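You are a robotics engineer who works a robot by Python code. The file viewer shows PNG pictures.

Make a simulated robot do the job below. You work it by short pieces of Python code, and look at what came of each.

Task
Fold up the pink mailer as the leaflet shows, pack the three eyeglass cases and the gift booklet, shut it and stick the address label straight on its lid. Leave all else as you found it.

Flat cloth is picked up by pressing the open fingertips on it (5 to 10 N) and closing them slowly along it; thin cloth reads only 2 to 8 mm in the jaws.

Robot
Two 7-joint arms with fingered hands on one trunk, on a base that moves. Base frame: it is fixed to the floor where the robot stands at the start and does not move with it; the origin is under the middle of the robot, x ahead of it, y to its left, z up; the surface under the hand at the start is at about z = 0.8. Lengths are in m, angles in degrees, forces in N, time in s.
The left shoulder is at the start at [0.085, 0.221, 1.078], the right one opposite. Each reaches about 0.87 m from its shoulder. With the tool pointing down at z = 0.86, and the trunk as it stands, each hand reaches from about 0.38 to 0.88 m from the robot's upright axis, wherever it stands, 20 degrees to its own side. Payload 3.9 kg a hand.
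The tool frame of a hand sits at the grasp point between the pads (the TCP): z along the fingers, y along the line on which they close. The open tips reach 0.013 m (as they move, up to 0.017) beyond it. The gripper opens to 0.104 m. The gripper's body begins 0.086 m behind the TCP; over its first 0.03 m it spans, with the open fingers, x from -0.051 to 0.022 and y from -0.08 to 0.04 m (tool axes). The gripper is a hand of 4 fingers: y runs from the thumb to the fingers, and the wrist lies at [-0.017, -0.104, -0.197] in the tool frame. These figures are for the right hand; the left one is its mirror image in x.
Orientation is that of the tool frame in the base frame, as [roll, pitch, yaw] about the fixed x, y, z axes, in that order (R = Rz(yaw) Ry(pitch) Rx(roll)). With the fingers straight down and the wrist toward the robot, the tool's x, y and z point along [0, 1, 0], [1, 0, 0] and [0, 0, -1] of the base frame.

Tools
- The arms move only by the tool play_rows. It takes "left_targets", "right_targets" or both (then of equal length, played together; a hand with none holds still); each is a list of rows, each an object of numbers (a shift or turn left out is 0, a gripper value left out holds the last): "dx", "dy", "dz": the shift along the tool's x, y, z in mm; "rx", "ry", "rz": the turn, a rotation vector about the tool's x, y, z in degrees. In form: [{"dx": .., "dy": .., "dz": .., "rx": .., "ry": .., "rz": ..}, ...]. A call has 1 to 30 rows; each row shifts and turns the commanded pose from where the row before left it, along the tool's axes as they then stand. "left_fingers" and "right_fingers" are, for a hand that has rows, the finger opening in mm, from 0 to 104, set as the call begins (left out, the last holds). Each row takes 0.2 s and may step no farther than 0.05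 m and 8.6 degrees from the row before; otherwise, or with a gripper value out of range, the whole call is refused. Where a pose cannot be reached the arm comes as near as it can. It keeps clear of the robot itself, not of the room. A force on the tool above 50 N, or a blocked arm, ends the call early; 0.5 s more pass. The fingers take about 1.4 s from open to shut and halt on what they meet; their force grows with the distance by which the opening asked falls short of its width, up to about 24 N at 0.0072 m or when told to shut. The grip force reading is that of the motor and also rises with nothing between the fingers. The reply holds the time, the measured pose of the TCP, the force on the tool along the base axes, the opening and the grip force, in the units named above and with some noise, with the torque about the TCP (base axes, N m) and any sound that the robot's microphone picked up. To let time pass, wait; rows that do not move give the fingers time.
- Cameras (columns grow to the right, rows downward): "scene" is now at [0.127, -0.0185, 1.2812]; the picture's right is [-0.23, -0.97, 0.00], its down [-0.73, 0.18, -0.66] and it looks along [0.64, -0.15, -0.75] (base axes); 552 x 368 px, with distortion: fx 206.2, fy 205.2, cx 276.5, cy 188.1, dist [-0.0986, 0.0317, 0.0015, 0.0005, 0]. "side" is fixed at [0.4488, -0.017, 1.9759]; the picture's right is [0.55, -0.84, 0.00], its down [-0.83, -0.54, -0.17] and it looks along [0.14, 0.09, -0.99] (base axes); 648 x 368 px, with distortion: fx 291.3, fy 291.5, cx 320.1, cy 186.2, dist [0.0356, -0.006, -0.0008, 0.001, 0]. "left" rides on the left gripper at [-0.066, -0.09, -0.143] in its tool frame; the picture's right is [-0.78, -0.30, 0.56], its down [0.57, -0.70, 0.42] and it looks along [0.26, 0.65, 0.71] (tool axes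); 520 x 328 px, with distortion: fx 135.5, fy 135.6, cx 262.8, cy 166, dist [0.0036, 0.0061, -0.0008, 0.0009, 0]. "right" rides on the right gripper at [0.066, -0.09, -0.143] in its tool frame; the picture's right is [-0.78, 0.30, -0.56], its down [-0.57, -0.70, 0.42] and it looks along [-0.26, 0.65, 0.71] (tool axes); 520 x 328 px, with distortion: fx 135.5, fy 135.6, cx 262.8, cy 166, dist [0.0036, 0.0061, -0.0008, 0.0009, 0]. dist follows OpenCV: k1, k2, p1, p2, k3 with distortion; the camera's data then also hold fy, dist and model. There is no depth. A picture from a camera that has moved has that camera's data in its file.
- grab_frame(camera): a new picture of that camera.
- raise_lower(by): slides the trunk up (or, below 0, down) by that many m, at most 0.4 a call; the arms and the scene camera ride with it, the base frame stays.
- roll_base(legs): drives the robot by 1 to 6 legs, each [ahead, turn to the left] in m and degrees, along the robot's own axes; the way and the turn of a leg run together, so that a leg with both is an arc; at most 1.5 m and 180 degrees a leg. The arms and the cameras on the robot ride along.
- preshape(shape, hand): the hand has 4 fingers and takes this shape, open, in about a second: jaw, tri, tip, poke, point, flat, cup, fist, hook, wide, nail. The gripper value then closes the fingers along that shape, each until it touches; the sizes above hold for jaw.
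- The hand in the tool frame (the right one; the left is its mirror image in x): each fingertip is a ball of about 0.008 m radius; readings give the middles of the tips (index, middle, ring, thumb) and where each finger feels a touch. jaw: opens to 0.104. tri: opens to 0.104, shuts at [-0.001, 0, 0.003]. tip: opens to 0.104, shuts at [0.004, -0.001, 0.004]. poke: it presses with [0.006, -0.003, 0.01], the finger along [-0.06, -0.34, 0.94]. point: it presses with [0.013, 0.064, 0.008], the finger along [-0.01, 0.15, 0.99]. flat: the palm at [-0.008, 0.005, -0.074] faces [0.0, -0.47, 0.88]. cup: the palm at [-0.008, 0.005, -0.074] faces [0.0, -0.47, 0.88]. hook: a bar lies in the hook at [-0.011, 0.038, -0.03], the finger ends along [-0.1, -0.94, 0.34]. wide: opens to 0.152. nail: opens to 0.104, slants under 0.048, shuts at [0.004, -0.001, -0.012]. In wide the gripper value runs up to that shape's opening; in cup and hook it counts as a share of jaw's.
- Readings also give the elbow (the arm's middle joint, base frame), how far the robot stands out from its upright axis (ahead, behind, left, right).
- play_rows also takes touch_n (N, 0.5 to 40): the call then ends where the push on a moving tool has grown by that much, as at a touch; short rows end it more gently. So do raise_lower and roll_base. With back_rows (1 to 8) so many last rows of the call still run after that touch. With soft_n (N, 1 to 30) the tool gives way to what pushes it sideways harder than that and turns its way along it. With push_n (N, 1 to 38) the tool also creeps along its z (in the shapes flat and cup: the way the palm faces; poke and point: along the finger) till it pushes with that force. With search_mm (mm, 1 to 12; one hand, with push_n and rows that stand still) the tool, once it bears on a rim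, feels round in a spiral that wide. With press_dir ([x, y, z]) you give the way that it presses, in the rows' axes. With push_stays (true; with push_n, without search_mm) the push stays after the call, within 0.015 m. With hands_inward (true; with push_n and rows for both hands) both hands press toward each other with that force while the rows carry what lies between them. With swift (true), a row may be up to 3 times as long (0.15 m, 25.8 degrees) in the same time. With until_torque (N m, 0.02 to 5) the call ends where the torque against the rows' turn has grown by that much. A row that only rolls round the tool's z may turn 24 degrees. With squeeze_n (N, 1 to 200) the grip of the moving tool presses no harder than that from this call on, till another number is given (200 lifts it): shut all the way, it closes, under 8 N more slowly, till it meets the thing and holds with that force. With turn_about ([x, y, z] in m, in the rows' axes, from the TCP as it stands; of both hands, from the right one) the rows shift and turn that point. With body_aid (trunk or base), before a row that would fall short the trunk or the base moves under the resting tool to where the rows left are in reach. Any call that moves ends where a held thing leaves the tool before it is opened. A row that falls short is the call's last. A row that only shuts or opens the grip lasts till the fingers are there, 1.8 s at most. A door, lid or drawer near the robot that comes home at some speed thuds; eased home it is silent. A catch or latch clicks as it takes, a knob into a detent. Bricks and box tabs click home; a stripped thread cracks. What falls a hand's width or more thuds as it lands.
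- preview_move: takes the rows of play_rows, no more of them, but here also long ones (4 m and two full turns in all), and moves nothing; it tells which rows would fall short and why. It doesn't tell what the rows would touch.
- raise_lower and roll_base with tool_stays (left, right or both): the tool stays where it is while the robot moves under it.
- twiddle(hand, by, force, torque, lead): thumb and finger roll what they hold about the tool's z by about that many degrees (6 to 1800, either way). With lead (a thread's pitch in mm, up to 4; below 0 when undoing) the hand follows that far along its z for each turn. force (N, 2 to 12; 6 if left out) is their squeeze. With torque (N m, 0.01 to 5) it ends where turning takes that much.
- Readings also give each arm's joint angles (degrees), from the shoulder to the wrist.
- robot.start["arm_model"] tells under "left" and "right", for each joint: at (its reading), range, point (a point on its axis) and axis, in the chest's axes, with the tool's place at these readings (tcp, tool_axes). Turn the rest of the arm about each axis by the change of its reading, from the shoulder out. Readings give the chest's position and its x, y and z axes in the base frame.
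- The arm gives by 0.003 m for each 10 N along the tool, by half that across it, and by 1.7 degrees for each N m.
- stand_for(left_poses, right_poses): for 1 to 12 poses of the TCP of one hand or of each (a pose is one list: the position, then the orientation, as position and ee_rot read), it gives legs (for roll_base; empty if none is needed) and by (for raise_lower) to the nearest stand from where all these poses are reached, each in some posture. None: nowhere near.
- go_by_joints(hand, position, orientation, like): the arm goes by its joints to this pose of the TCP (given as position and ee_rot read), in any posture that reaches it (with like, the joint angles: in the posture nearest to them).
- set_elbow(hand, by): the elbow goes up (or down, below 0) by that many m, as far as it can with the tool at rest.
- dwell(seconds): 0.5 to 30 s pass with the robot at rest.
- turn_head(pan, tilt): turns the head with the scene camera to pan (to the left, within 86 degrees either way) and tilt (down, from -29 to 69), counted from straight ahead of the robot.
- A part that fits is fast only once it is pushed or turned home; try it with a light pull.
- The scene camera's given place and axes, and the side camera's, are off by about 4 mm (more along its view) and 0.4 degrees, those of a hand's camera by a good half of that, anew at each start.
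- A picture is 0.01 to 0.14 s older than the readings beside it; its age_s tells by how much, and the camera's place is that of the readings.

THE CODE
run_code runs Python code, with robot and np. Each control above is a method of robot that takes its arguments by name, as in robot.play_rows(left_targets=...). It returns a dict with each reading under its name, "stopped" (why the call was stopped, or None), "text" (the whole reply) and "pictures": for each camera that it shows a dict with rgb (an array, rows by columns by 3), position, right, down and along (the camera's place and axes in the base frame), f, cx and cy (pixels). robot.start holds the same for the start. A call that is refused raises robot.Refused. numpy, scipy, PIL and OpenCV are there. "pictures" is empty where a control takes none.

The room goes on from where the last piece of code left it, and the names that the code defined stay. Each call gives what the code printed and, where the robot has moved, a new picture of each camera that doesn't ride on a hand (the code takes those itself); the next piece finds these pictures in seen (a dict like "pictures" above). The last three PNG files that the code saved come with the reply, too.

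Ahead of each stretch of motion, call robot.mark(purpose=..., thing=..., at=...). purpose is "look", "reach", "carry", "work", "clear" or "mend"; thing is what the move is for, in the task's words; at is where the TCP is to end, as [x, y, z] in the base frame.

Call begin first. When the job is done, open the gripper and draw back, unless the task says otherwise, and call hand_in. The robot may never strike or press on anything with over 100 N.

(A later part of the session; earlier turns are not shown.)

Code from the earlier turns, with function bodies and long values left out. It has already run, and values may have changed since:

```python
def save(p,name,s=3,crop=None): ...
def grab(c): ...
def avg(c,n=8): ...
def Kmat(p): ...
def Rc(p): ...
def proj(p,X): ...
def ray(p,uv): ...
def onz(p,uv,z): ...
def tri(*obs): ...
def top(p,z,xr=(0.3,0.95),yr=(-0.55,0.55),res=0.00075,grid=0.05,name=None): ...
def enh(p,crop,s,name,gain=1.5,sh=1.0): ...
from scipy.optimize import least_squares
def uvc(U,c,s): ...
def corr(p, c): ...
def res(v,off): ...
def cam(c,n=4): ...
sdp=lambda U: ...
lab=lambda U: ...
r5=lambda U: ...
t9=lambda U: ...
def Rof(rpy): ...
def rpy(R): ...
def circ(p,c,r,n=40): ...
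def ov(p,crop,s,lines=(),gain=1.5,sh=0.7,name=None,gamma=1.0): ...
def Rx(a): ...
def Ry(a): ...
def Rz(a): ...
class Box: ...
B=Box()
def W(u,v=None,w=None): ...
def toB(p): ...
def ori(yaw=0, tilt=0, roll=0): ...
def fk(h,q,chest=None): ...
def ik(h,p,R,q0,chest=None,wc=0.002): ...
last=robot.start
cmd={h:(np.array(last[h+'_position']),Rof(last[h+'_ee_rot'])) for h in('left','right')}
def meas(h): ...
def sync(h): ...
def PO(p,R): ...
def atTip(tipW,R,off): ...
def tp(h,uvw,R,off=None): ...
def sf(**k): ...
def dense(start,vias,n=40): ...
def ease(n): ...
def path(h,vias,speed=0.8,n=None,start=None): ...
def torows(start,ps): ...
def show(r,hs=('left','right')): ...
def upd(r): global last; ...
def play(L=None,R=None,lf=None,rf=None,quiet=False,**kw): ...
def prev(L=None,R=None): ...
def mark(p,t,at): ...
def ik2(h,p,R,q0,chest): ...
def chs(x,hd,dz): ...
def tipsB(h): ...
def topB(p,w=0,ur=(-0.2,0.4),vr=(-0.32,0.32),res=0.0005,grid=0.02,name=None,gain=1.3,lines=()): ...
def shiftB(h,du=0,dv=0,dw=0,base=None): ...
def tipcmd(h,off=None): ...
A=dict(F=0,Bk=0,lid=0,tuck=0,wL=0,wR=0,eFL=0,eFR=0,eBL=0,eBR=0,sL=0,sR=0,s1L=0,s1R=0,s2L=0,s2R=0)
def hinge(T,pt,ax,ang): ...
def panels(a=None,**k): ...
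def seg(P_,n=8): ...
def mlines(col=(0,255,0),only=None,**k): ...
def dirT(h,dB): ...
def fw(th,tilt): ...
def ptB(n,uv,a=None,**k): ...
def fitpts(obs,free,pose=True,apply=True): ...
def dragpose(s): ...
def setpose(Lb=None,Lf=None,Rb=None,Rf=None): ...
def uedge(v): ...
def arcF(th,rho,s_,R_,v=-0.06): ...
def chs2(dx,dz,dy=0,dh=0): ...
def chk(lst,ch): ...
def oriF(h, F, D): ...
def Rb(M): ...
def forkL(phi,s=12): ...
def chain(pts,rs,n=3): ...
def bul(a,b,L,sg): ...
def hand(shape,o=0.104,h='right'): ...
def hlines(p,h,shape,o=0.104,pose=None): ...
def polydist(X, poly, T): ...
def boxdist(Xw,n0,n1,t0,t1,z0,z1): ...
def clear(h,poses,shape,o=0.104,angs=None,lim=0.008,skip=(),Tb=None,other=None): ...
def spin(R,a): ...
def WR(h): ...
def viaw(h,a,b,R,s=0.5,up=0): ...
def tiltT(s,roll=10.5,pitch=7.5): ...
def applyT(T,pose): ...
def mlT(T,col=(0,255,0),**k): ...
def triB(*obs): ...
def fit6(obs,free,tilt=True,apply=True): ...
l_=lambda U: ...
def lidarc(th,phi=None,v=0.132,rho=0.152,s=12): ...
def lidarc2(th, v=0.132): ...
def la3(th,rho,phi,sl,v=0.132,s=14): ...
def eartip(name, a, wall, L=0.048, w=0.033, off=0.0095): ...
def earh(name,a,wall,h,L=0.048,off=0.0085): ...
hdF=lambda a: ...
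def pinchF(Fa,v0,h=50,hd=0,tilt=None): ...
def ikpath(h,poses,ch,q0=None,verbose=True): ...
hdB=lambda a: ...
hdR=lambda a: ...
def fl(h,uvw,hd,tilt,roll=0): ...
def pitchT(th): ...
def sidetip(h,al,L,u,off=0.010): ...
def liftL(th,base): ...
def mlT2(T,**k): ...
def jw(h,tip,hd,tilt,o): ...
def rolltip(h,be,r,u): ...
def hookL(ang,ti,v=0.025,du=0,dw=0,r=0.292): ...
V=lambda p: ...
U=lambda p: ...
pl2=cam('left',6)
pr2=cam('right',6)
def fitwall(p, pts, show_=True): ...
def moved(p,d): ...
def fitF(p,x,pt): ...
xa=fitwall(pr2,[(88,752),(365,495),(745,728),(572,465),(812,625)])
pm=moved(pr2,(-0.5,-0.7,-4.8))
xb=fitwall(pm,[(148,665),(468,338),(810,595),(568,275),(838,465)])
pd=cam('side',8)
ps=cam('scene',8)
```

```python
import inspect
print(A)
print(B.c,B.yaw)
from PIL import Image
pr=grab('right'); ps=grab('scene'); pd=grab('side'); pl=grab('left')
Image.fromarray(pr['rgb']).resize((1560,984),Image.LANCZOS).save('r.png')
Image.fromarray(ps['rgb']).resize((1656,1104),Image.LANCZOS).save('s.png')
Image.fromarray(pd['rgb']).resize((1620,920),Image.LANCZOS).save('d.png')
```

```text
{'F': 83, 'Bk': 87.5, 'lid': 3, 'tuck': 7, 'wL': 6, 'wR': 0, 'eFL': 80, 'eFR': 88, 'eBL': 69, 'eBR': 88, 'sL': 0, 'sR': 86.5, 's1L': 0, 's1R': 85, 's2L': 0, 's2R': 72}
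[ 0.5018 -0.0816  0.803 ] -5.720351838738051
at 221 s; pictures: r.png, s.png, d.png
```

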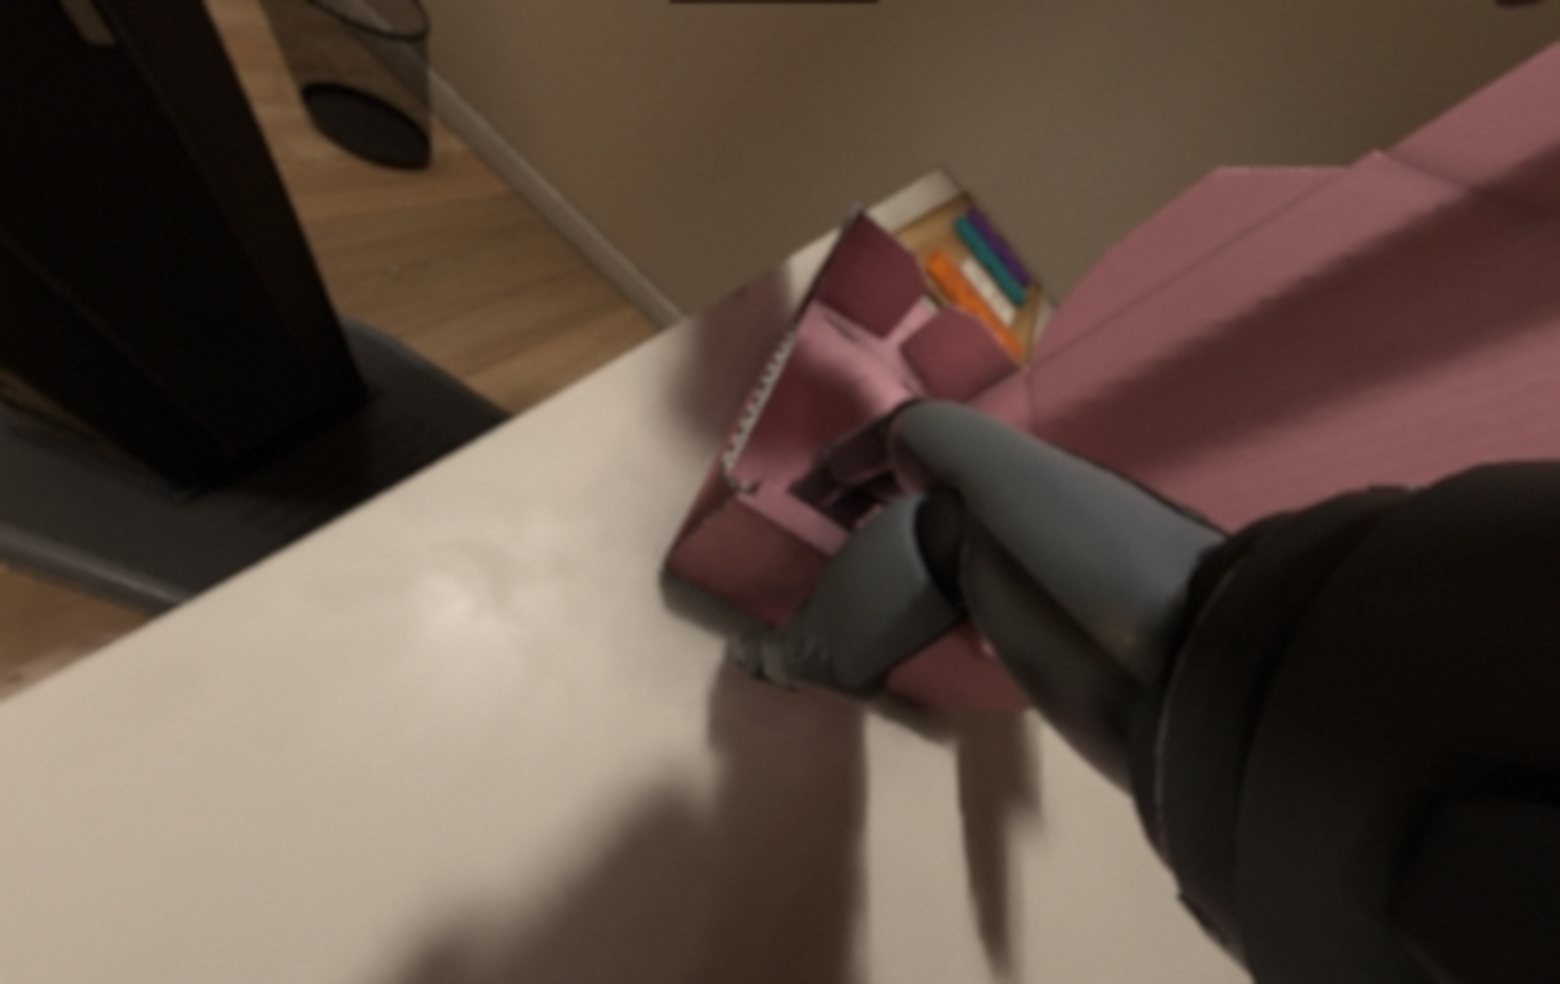

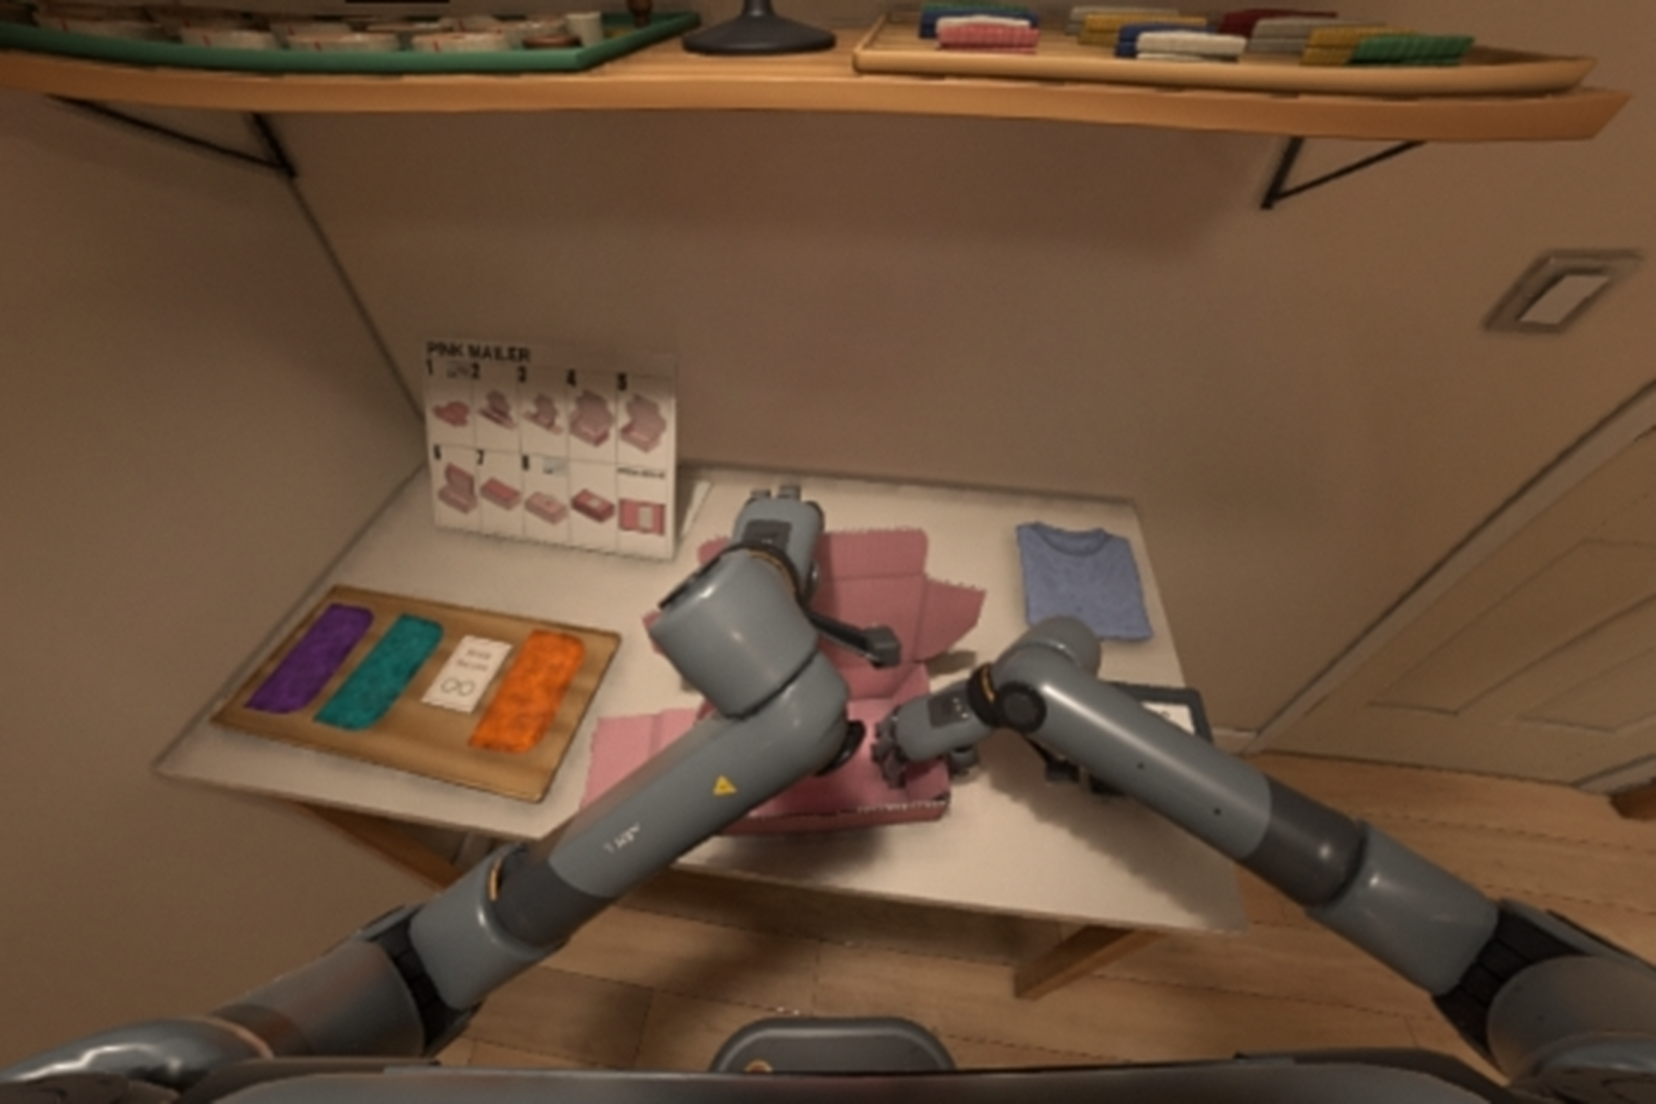

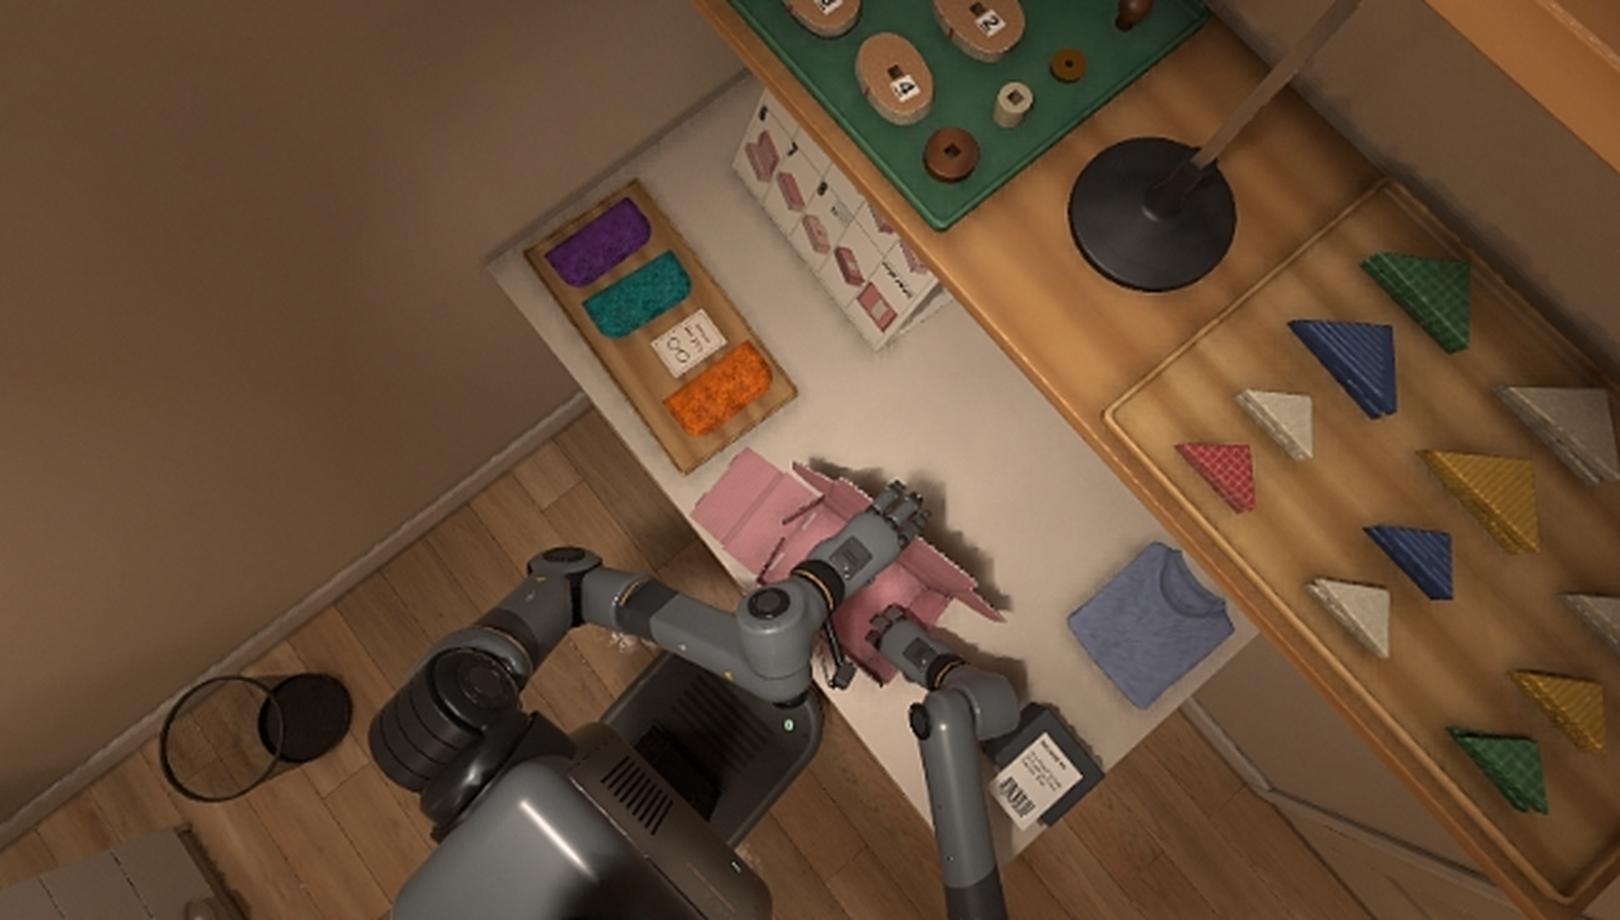

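```python
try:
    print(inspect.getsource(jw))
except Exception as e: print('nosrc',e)
print(tipsB('right')); print(tipsB('left'))
print({k:(type(v).__name__) for k,v in last.items()})
print(last['text'])
Image.fromarray(pl['rgb']).resize((1560,984),Image.LANCZOS).save('l.png')
print(cmd)
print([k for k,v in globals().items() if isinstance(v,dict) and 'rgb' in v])
```

```text
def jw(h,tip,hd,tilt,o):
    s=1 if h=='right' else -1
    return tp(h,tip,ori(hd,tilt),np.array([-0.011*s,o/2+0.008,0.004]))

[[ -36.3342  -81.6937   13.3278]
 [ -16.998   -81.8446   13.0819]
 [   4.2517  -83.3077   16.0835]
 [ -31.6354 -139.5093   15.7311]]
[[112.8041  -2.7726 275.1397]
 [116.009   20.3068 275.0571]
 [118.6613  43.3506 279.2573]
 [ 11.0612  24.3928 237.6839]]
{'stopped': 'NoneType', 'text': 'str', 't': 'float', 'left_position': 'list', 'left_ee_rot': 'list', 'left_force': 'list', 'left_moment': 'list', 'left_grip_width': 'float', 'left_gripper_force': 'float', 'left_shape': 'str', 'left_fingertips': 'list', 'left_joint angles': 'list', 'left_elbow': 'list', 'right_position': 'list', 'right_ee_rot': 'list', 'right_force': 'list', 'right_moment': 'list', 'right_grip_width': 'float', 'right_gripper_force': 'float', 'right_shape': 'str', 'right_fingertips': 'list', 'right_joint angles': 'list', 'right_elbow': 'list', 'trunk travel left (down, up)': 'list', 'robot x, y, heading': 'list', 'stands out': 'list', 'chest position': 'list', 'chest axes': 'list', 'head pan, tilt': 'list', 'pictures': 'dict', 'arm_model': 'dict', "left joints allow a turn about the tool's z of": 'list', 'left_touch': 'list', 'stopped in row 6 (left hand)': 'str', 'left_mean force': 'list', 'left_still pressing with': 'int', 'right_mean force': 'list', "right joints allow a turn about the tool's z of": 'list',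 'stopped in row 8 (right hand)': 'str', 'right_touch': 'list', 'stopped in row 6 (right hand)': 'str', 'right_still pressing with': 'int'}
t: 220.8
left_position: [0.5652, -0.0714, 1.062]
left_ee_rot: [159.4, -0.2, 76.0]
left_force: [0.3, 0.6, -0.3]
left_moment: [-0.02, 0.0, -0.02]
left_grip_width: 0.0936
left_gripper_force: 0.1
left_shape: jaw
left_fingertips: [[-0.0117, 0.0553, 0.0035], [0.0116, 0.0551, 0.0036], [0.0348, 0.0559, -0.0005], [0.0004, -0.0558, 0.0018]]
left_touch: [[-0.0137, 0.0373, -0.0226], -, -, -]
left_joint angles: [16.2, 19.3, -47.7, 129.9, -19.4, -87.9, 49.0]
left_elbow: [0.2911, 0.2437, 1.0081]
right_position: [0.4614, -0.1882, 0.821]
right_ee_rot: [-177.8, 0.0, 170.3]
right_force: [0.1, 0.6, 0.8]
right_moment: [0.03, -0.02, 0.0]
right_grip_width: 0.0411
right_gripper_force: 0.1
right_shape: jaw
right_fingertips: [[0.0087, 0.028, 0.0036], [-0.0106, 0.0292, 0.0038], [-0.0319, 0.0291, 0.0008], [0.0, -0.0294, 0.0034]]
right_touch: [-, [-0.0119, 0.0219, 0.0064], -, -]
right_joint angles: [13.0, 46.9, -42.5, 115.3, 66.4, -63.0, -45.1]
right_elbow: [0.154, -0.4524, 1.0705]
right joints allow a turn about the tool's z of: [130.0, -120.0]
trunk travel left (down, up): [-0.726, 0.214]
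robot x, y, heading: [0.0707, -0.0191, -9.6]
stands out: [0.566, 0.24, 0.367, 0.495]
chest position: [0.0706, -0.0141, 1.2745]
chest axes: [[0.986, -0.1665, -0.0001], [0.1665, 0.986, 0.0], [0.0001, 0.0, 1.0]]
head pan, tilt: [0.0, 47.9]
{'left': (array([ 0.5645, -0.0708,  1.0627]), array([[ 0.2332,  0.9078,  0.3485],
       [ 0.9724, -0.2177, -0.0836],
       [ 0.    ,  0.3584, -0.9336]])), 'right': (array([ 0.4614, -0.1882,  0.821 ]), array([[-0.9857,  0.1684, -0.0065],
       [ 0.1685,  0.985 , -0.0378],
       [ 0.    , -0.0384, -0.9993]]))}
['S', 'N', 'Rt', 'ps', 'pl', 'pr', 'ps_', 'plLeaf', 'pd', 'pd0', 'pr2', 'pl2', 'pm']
at 221 s; pictures: l.png
```

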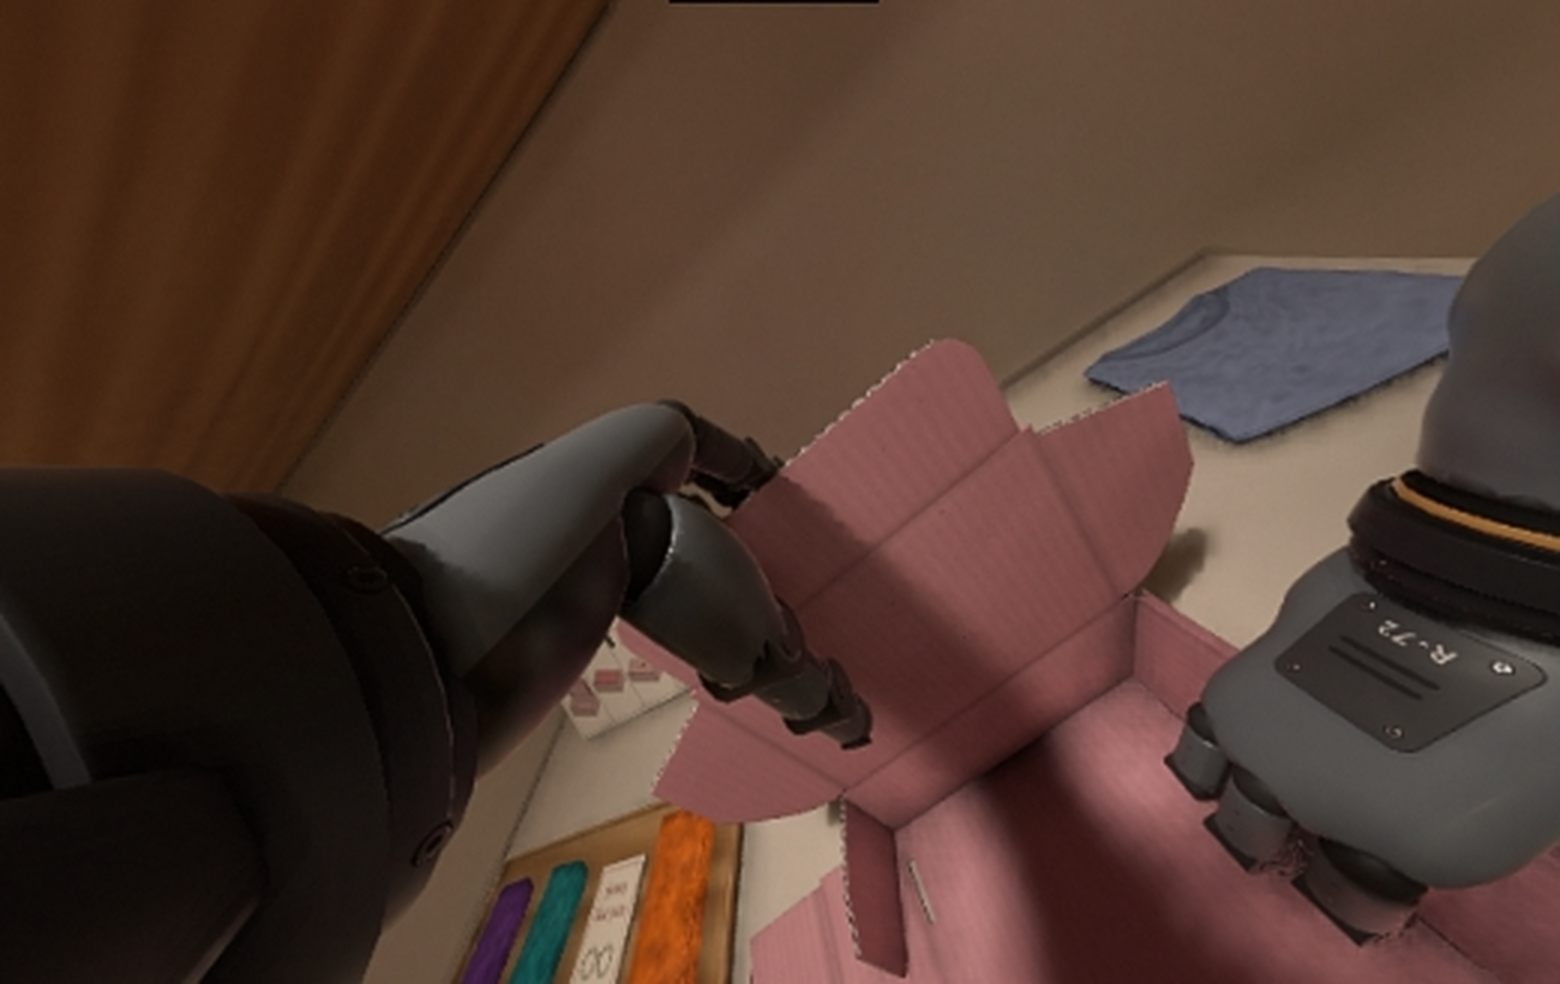

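```python
tgt=(W(-0.030,-0.1195,0.0175),ori(86,1))
mark('work','right inner flap of the mailer',tgt[0])
ps_=path('right',[tgt],n=2)
r=play(R=ps_+[tgt]*4,rf=0,squeeze_n=200)
print(tipsB('right')); print(r['text'])
```

```text
t 222.5 stopped None
  left B [ 62.2  16.2 258.9] err [ 0.9 -0.8 -0.8] ang 0.7 F [-0.2  0.2  0.4] M [-0.02 -0.01  0.01] w 0.0932 gf 0.1 q [ 16.  19. -48. 130. -19. -88.  49.]
  right B [ -29.8 -120.1   16.3] err [ 0.2 -0.6 -1.2] ang 0.2 F [ 0.1  0.4 -0.7] M [-0.01  0.03 -0.04] w 0.0194 gf 23.3 q [ 11.  48. -40. 115.  71. -61. -50.]
  > left_mean force: [0.21, -0.19, 0.08]
  > right_mean force: [-0.06, 0.33, -0.11]
  > right_touch: [[0.0062, 0.0081, 0.0012], [-0.0113, 0.0094, 0.0011], [-0.0334, 0.0132, 0.0001], [0.0014, -0.0005, 0.0]]
  > right joints allow a turn about the tool's z of: [120.0, -220.0]
[[ -36.4295 -106.7939   14.8236]
 [ -17.9879 -105.5228   14.1691]
 [   2.9013 -103.6898   17.028 ]
 [ -30.9215 -126.0927   17.2951]]
t: 222.5
left_position: [0.5653, -0.0717, 1.0619]
left_ee_rot: [159.4, -0.2, 76.0]
left_force: [-0.2, 0.2, 0.4]
left_mean force: [0.21, -0.19, 0.08]
left_moment: [-0.02, -0.01, 0.01]
left_grip_width: 0.0932
left_gripper_force: 0.1
left_shape: jaw
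left_fingertips: [[-0.0117, 0.0553, 0.0035], [0.0116, 0.0551, 0.0036], [0.0348, 0.0559, -0.0005], [0.0004, -0.0558, 0.0018]]
left_joint angles: [16.2, 19.3, -47.7, 129.9, -19.4, -87.9, 49.0]
left_elbow: [0.2911, 0.2437, 1.0081]
right_position: [0.4602, -0.1982, 0.8193]
right_ee_rot: [179.0, 0.0, 170.1]
right_force: [0.1, 0.4, -0.7]
right_mean force: [-0.06, 0.33, -0.11]
right_moment: [-0.01, 0.03, -0.04]
right_grip_width: 0.0194
right_gripper_force: 23.3
right_shape: jaw
right_fingertips: [[0.0076, 0.0128, 0.0017], [-0.0107, 0.0154, 0.0024], [-0.0314, 0.0188, -0.0004], [0.0007, -0.006, -0.0011]]
right_touch: [[0.0062, 0.0081, 0.0012], [-0.0113, 0.0094, 0.0011], [-0.0334, 0.0132, 0.0001], [0.0014, -0.0005, 0.0]]
right_joint angles: [11.2, 48.5, -39.9, 114.8, 71.4, -61.3, -49.8]
right_elbow: [0.143, -0.4568, 1.0737]
right joints allow a turn about the tool's z of: [120.0, -220.0]
trunk travel left (down, up): [-0.726, 0.214]
robot x, y, heading: [0.0707, -0.0191, -9.6]
stands out: [0.566, 0.24, 0.367, 0.503]
chest position: [0.0707, -0.0143, 1.2745]
chest axes: [[0.986, -0.1666, -0.0002], [0.1666, 0.986, 0.0001], [0.0002, -0.0001, 1.0]]
head pan, tilt: [0.0, 47.9]
at 222 s; pictures: scene, side
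```

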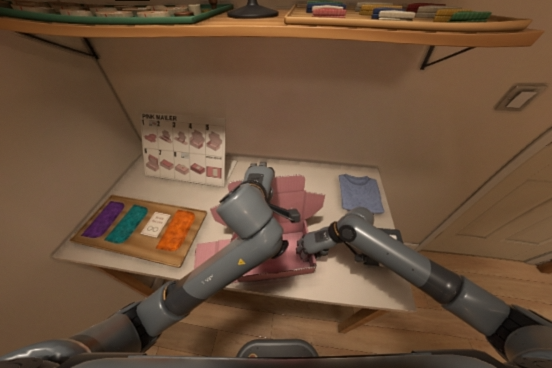

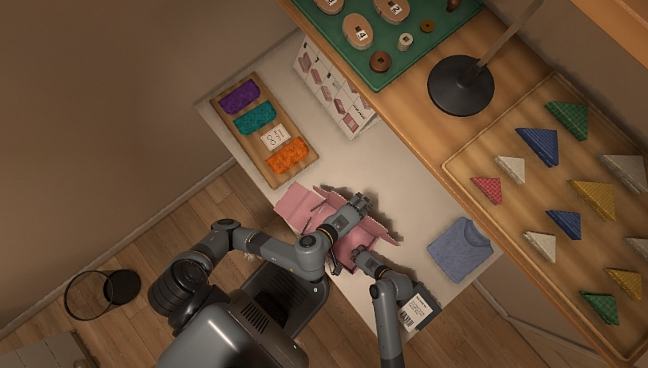

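```python
pl=grab('left');pr=grab('right');ps=grab('scene');pd=grab('side')
print(proj(pl,W(0.042,-0.1165,0)),proj(pr,W(-0.07,-0.118,0.072)),proj(ps,W(0,-0.118,0.03)))
ov(pl,(350,170,470,290),10,name='l.png',gain=1.6)
ov(pr,(205,120,325,240),10,name='r.png',gain=1.9)
ov(ps,(265,205,345,285),14,name='s.png',gain=1.6)
```

```text
[410.1864 234.7087] [261.2797 154.1221] [309.0848 247.3543]
at 222 s; pictures: l.png, r.png, s.png
```

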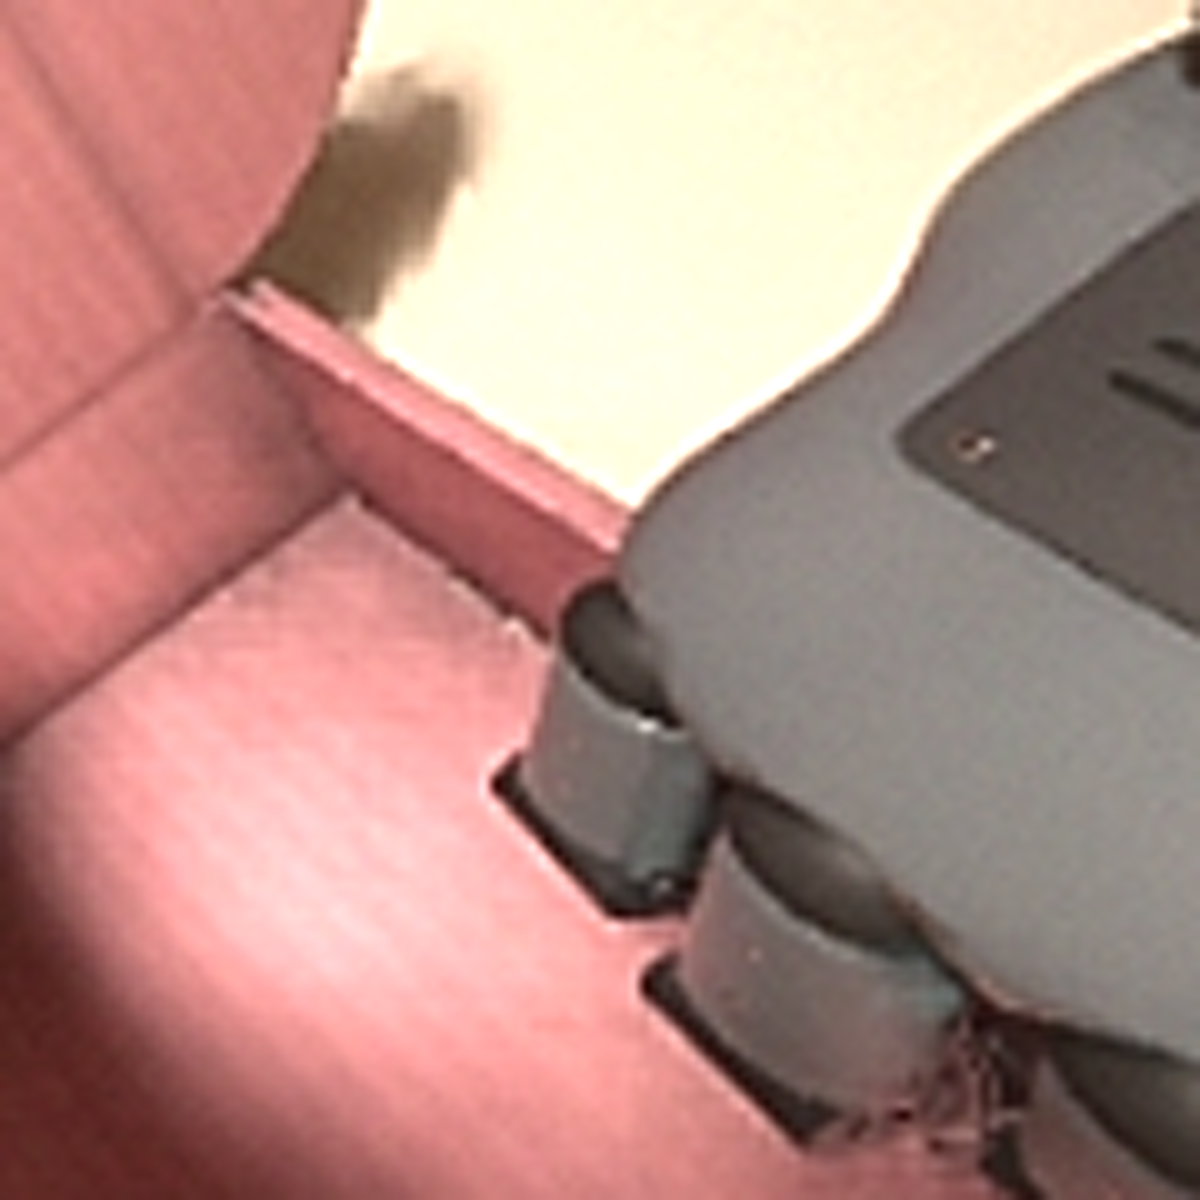

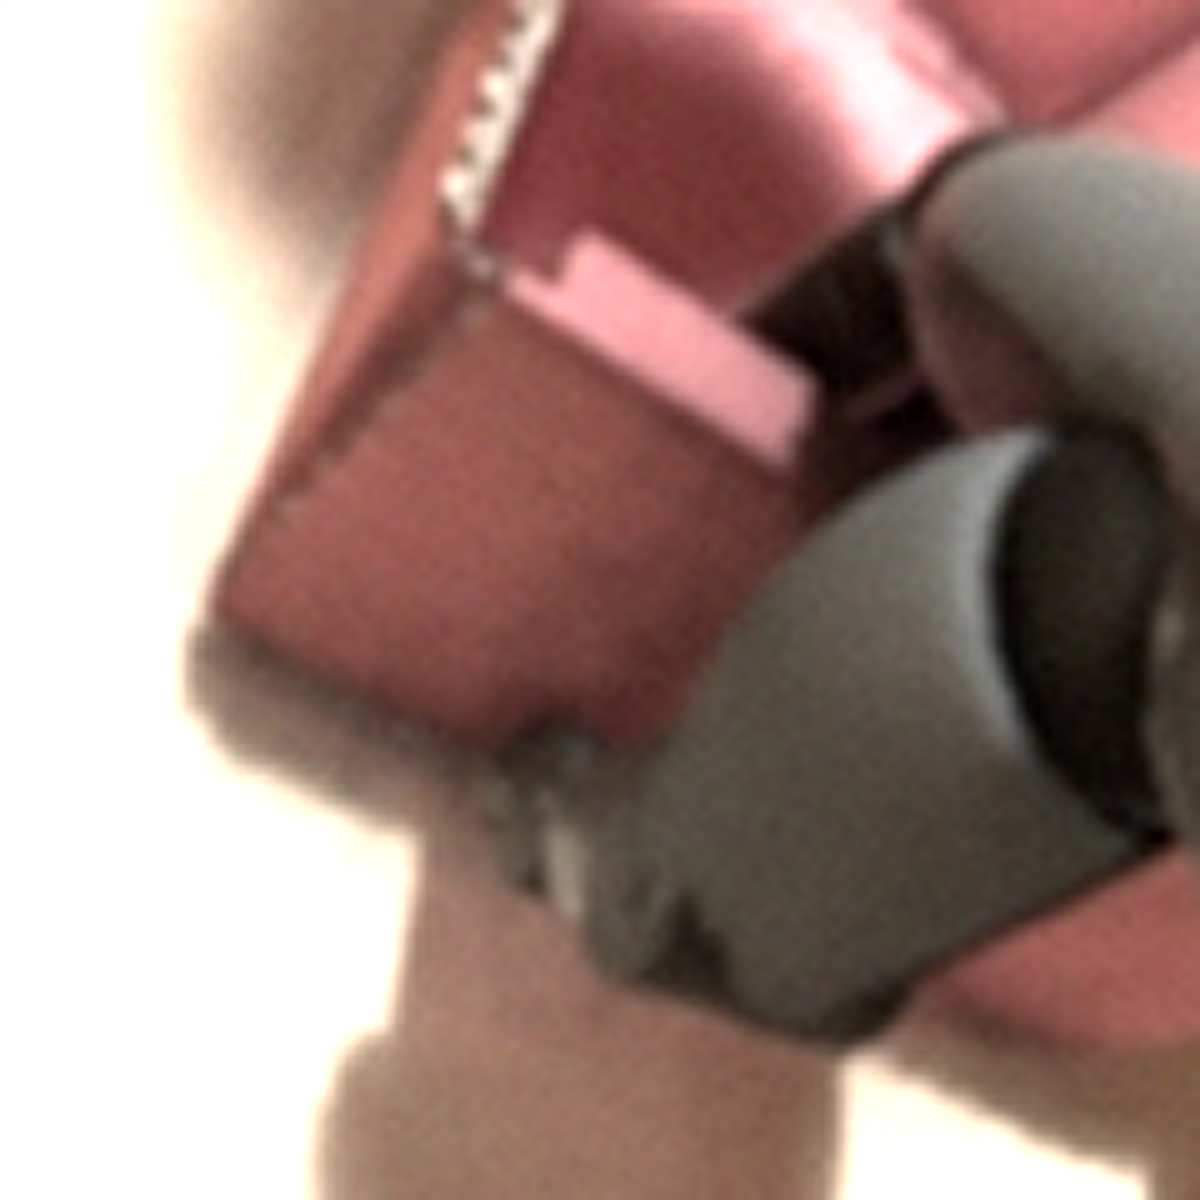

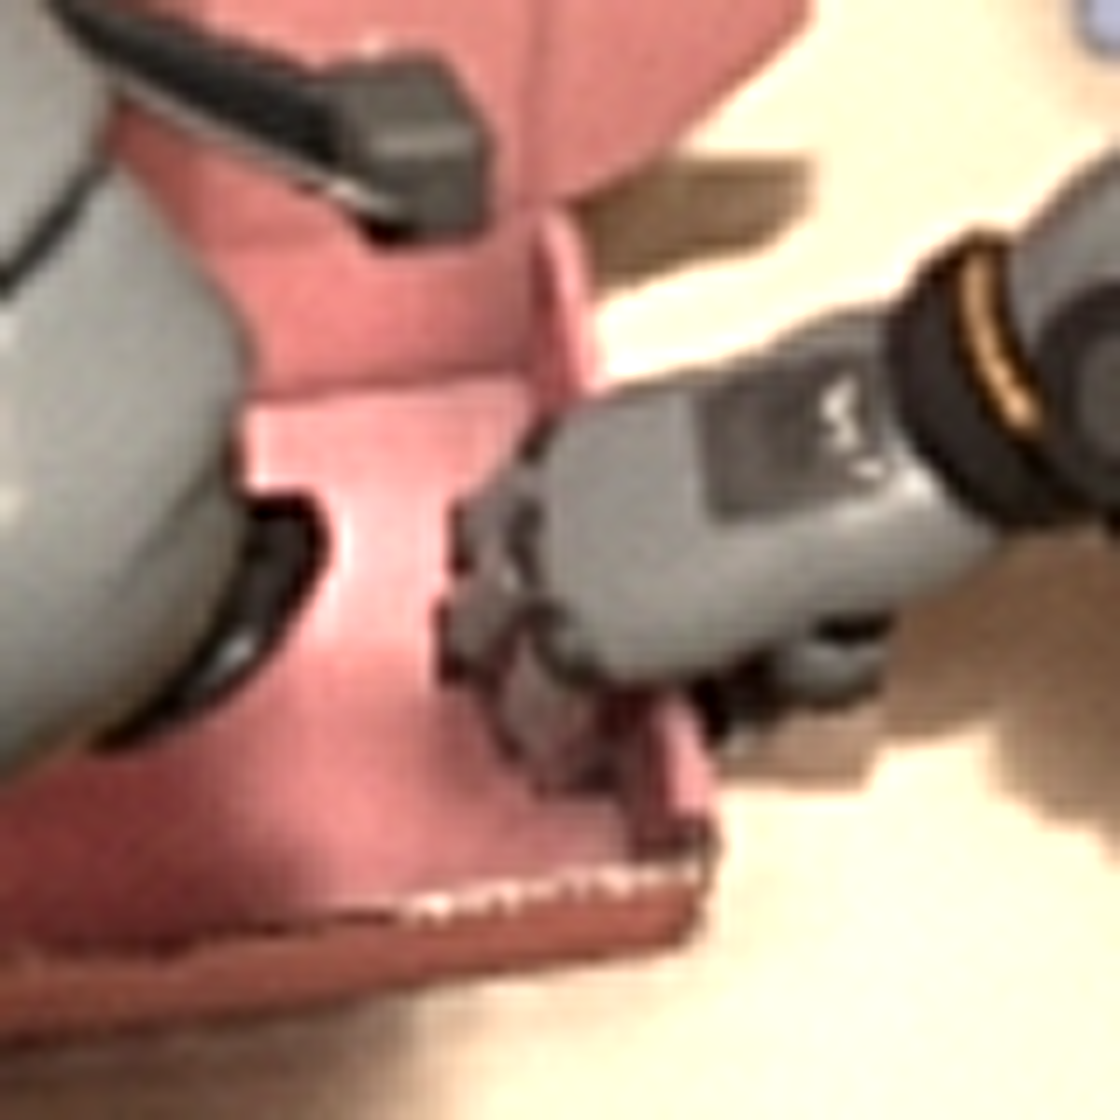

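```python
c0=(205,120);s_=10
for nm,U in dict(inner_front=(587,230),notch=(553,290),outer_top_front=(492,288),inner_mid=(815,380),outer_mid=(785,470)).items():
    print(nm,[np.round(toB(onz(pr,uvc(U,c0,s_),B.c[2]+w))*1000,1) for w in (0.0715,0.0735,0.0755)])
print('foot',np.round(toB(onz(pr,uvc((212,607),c0,s_),B.c[2]-0.001))*1000,1))
c1=(350,170)
for nm,U in dict(foot_back=(352,498),speck=(510,625),foot2=(440,565)).items():
    print(nm,np.round(toB(onz(pl,uvc(U,c1,s_),B.c[2]))*1000,1))
for nm,U in dict(in_back=(228,308),out_back=(262,283),in_mid=(600,555),out_mid=(630,512)).items():
    print(nm,[np.round(toB(onz(pl,uvc(U,c1,s_),B.c[2]+w))*1000,1) for w in (0.0715,0.0735,0.0755)])
topB(pd,0,(-0.12,0.12),(-0.16,0.3),0.0004,name='d.png')
```

```text
inner_front [array([ -72. , -101.5,   71.5]), array([ -72.7, -104. ,   73.5]), array([ -73.4, -106.5,   75.5])]
notch [array([ -73.2, -112.1,   71.5]), array([ -73.9, -114.3,   73.5]), array([ -74.6, -116.5,   75.5])]
outer_top_front [array([ -79. , -116.8,   71.5]), array([ -79.5, -118.9,   73.5]), array([ -80.1, -121. ,   75.5])]
inner_mid [array([-40.5, -99.3,  71.5]), array([ -41.9, -101.8,   73.5]), array([ -43.3, -104.3,   75.5])]
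outer_mid [array([ -42.2, -114.2,   71.5]), array([ -43.6, -116.4,   73.5]), array([ -45. , -118.6,   75.5])]
foot [ -76.9 -120.6   -1. ]
foot_back [  82.4 -110.7    0. ]
speck [  52.  -109.7    0. ]
foot2 [  65.2 -110.7    0. ]
in_back [array([  86.9, -109.1,   71.5]), array([  85.8, -108.5,   73.5]), array([  84.6, -108. ,   75.5])]
out_back [array([  87.2, -116.8,   71.5]), array([  86. , -116.2,   73.5]), array([  84.9, -115.6,   75.5])]
in_mid [array([  27.6, -110.6,   71.5]), array([  26.8, -110. ,   73.5]), array([  26.1, -109.5,   75.5])]
out_mid [array([  30. , -118.6,   71.5]), array([  29.2, -118. ,   73.5]), array([  28.5, -117.4,   75.5])]
at 222 s; pictures: d.png
```

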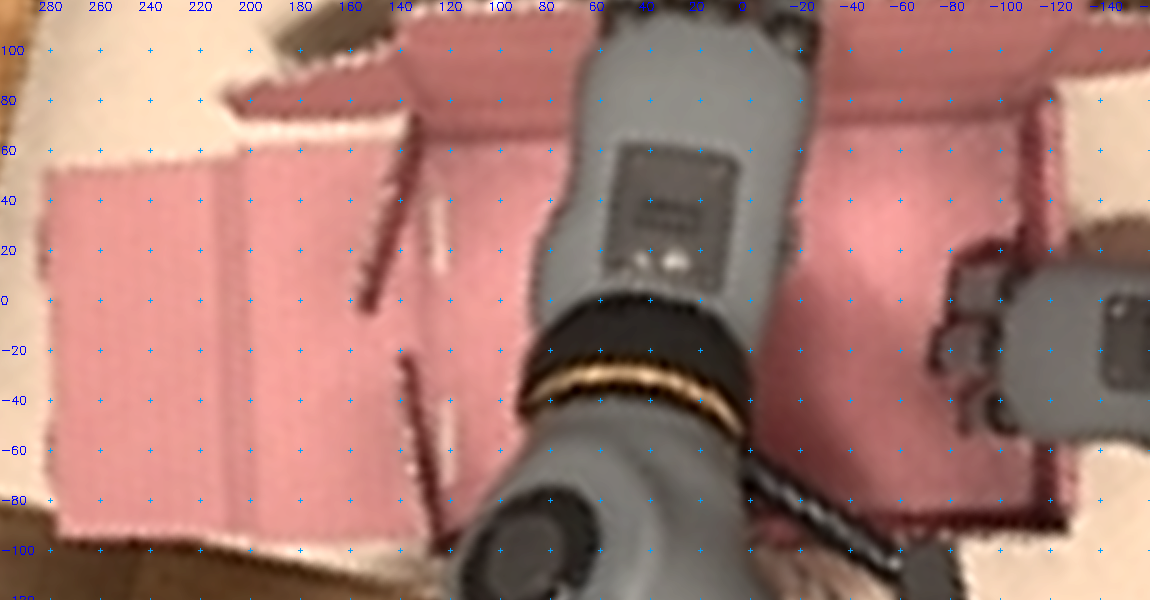

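```python
a=topB(pl,0,(-0.02,0.12),(-0.16,0.18),0.0003,gain=1.5)
b=topB(ps,0,(-0.12,0.12),(-0.16,0.18),0.0003,gain=1.5)
Image.fromarray(np.vstack([a,b])).save('a.png')
topB(pr,0,(-0.12,0.12),(-0.16,0.18),0.0003,gain=1.8,name='b.png')
```

```text
at 222 s; pictures: a.png, b.png
```

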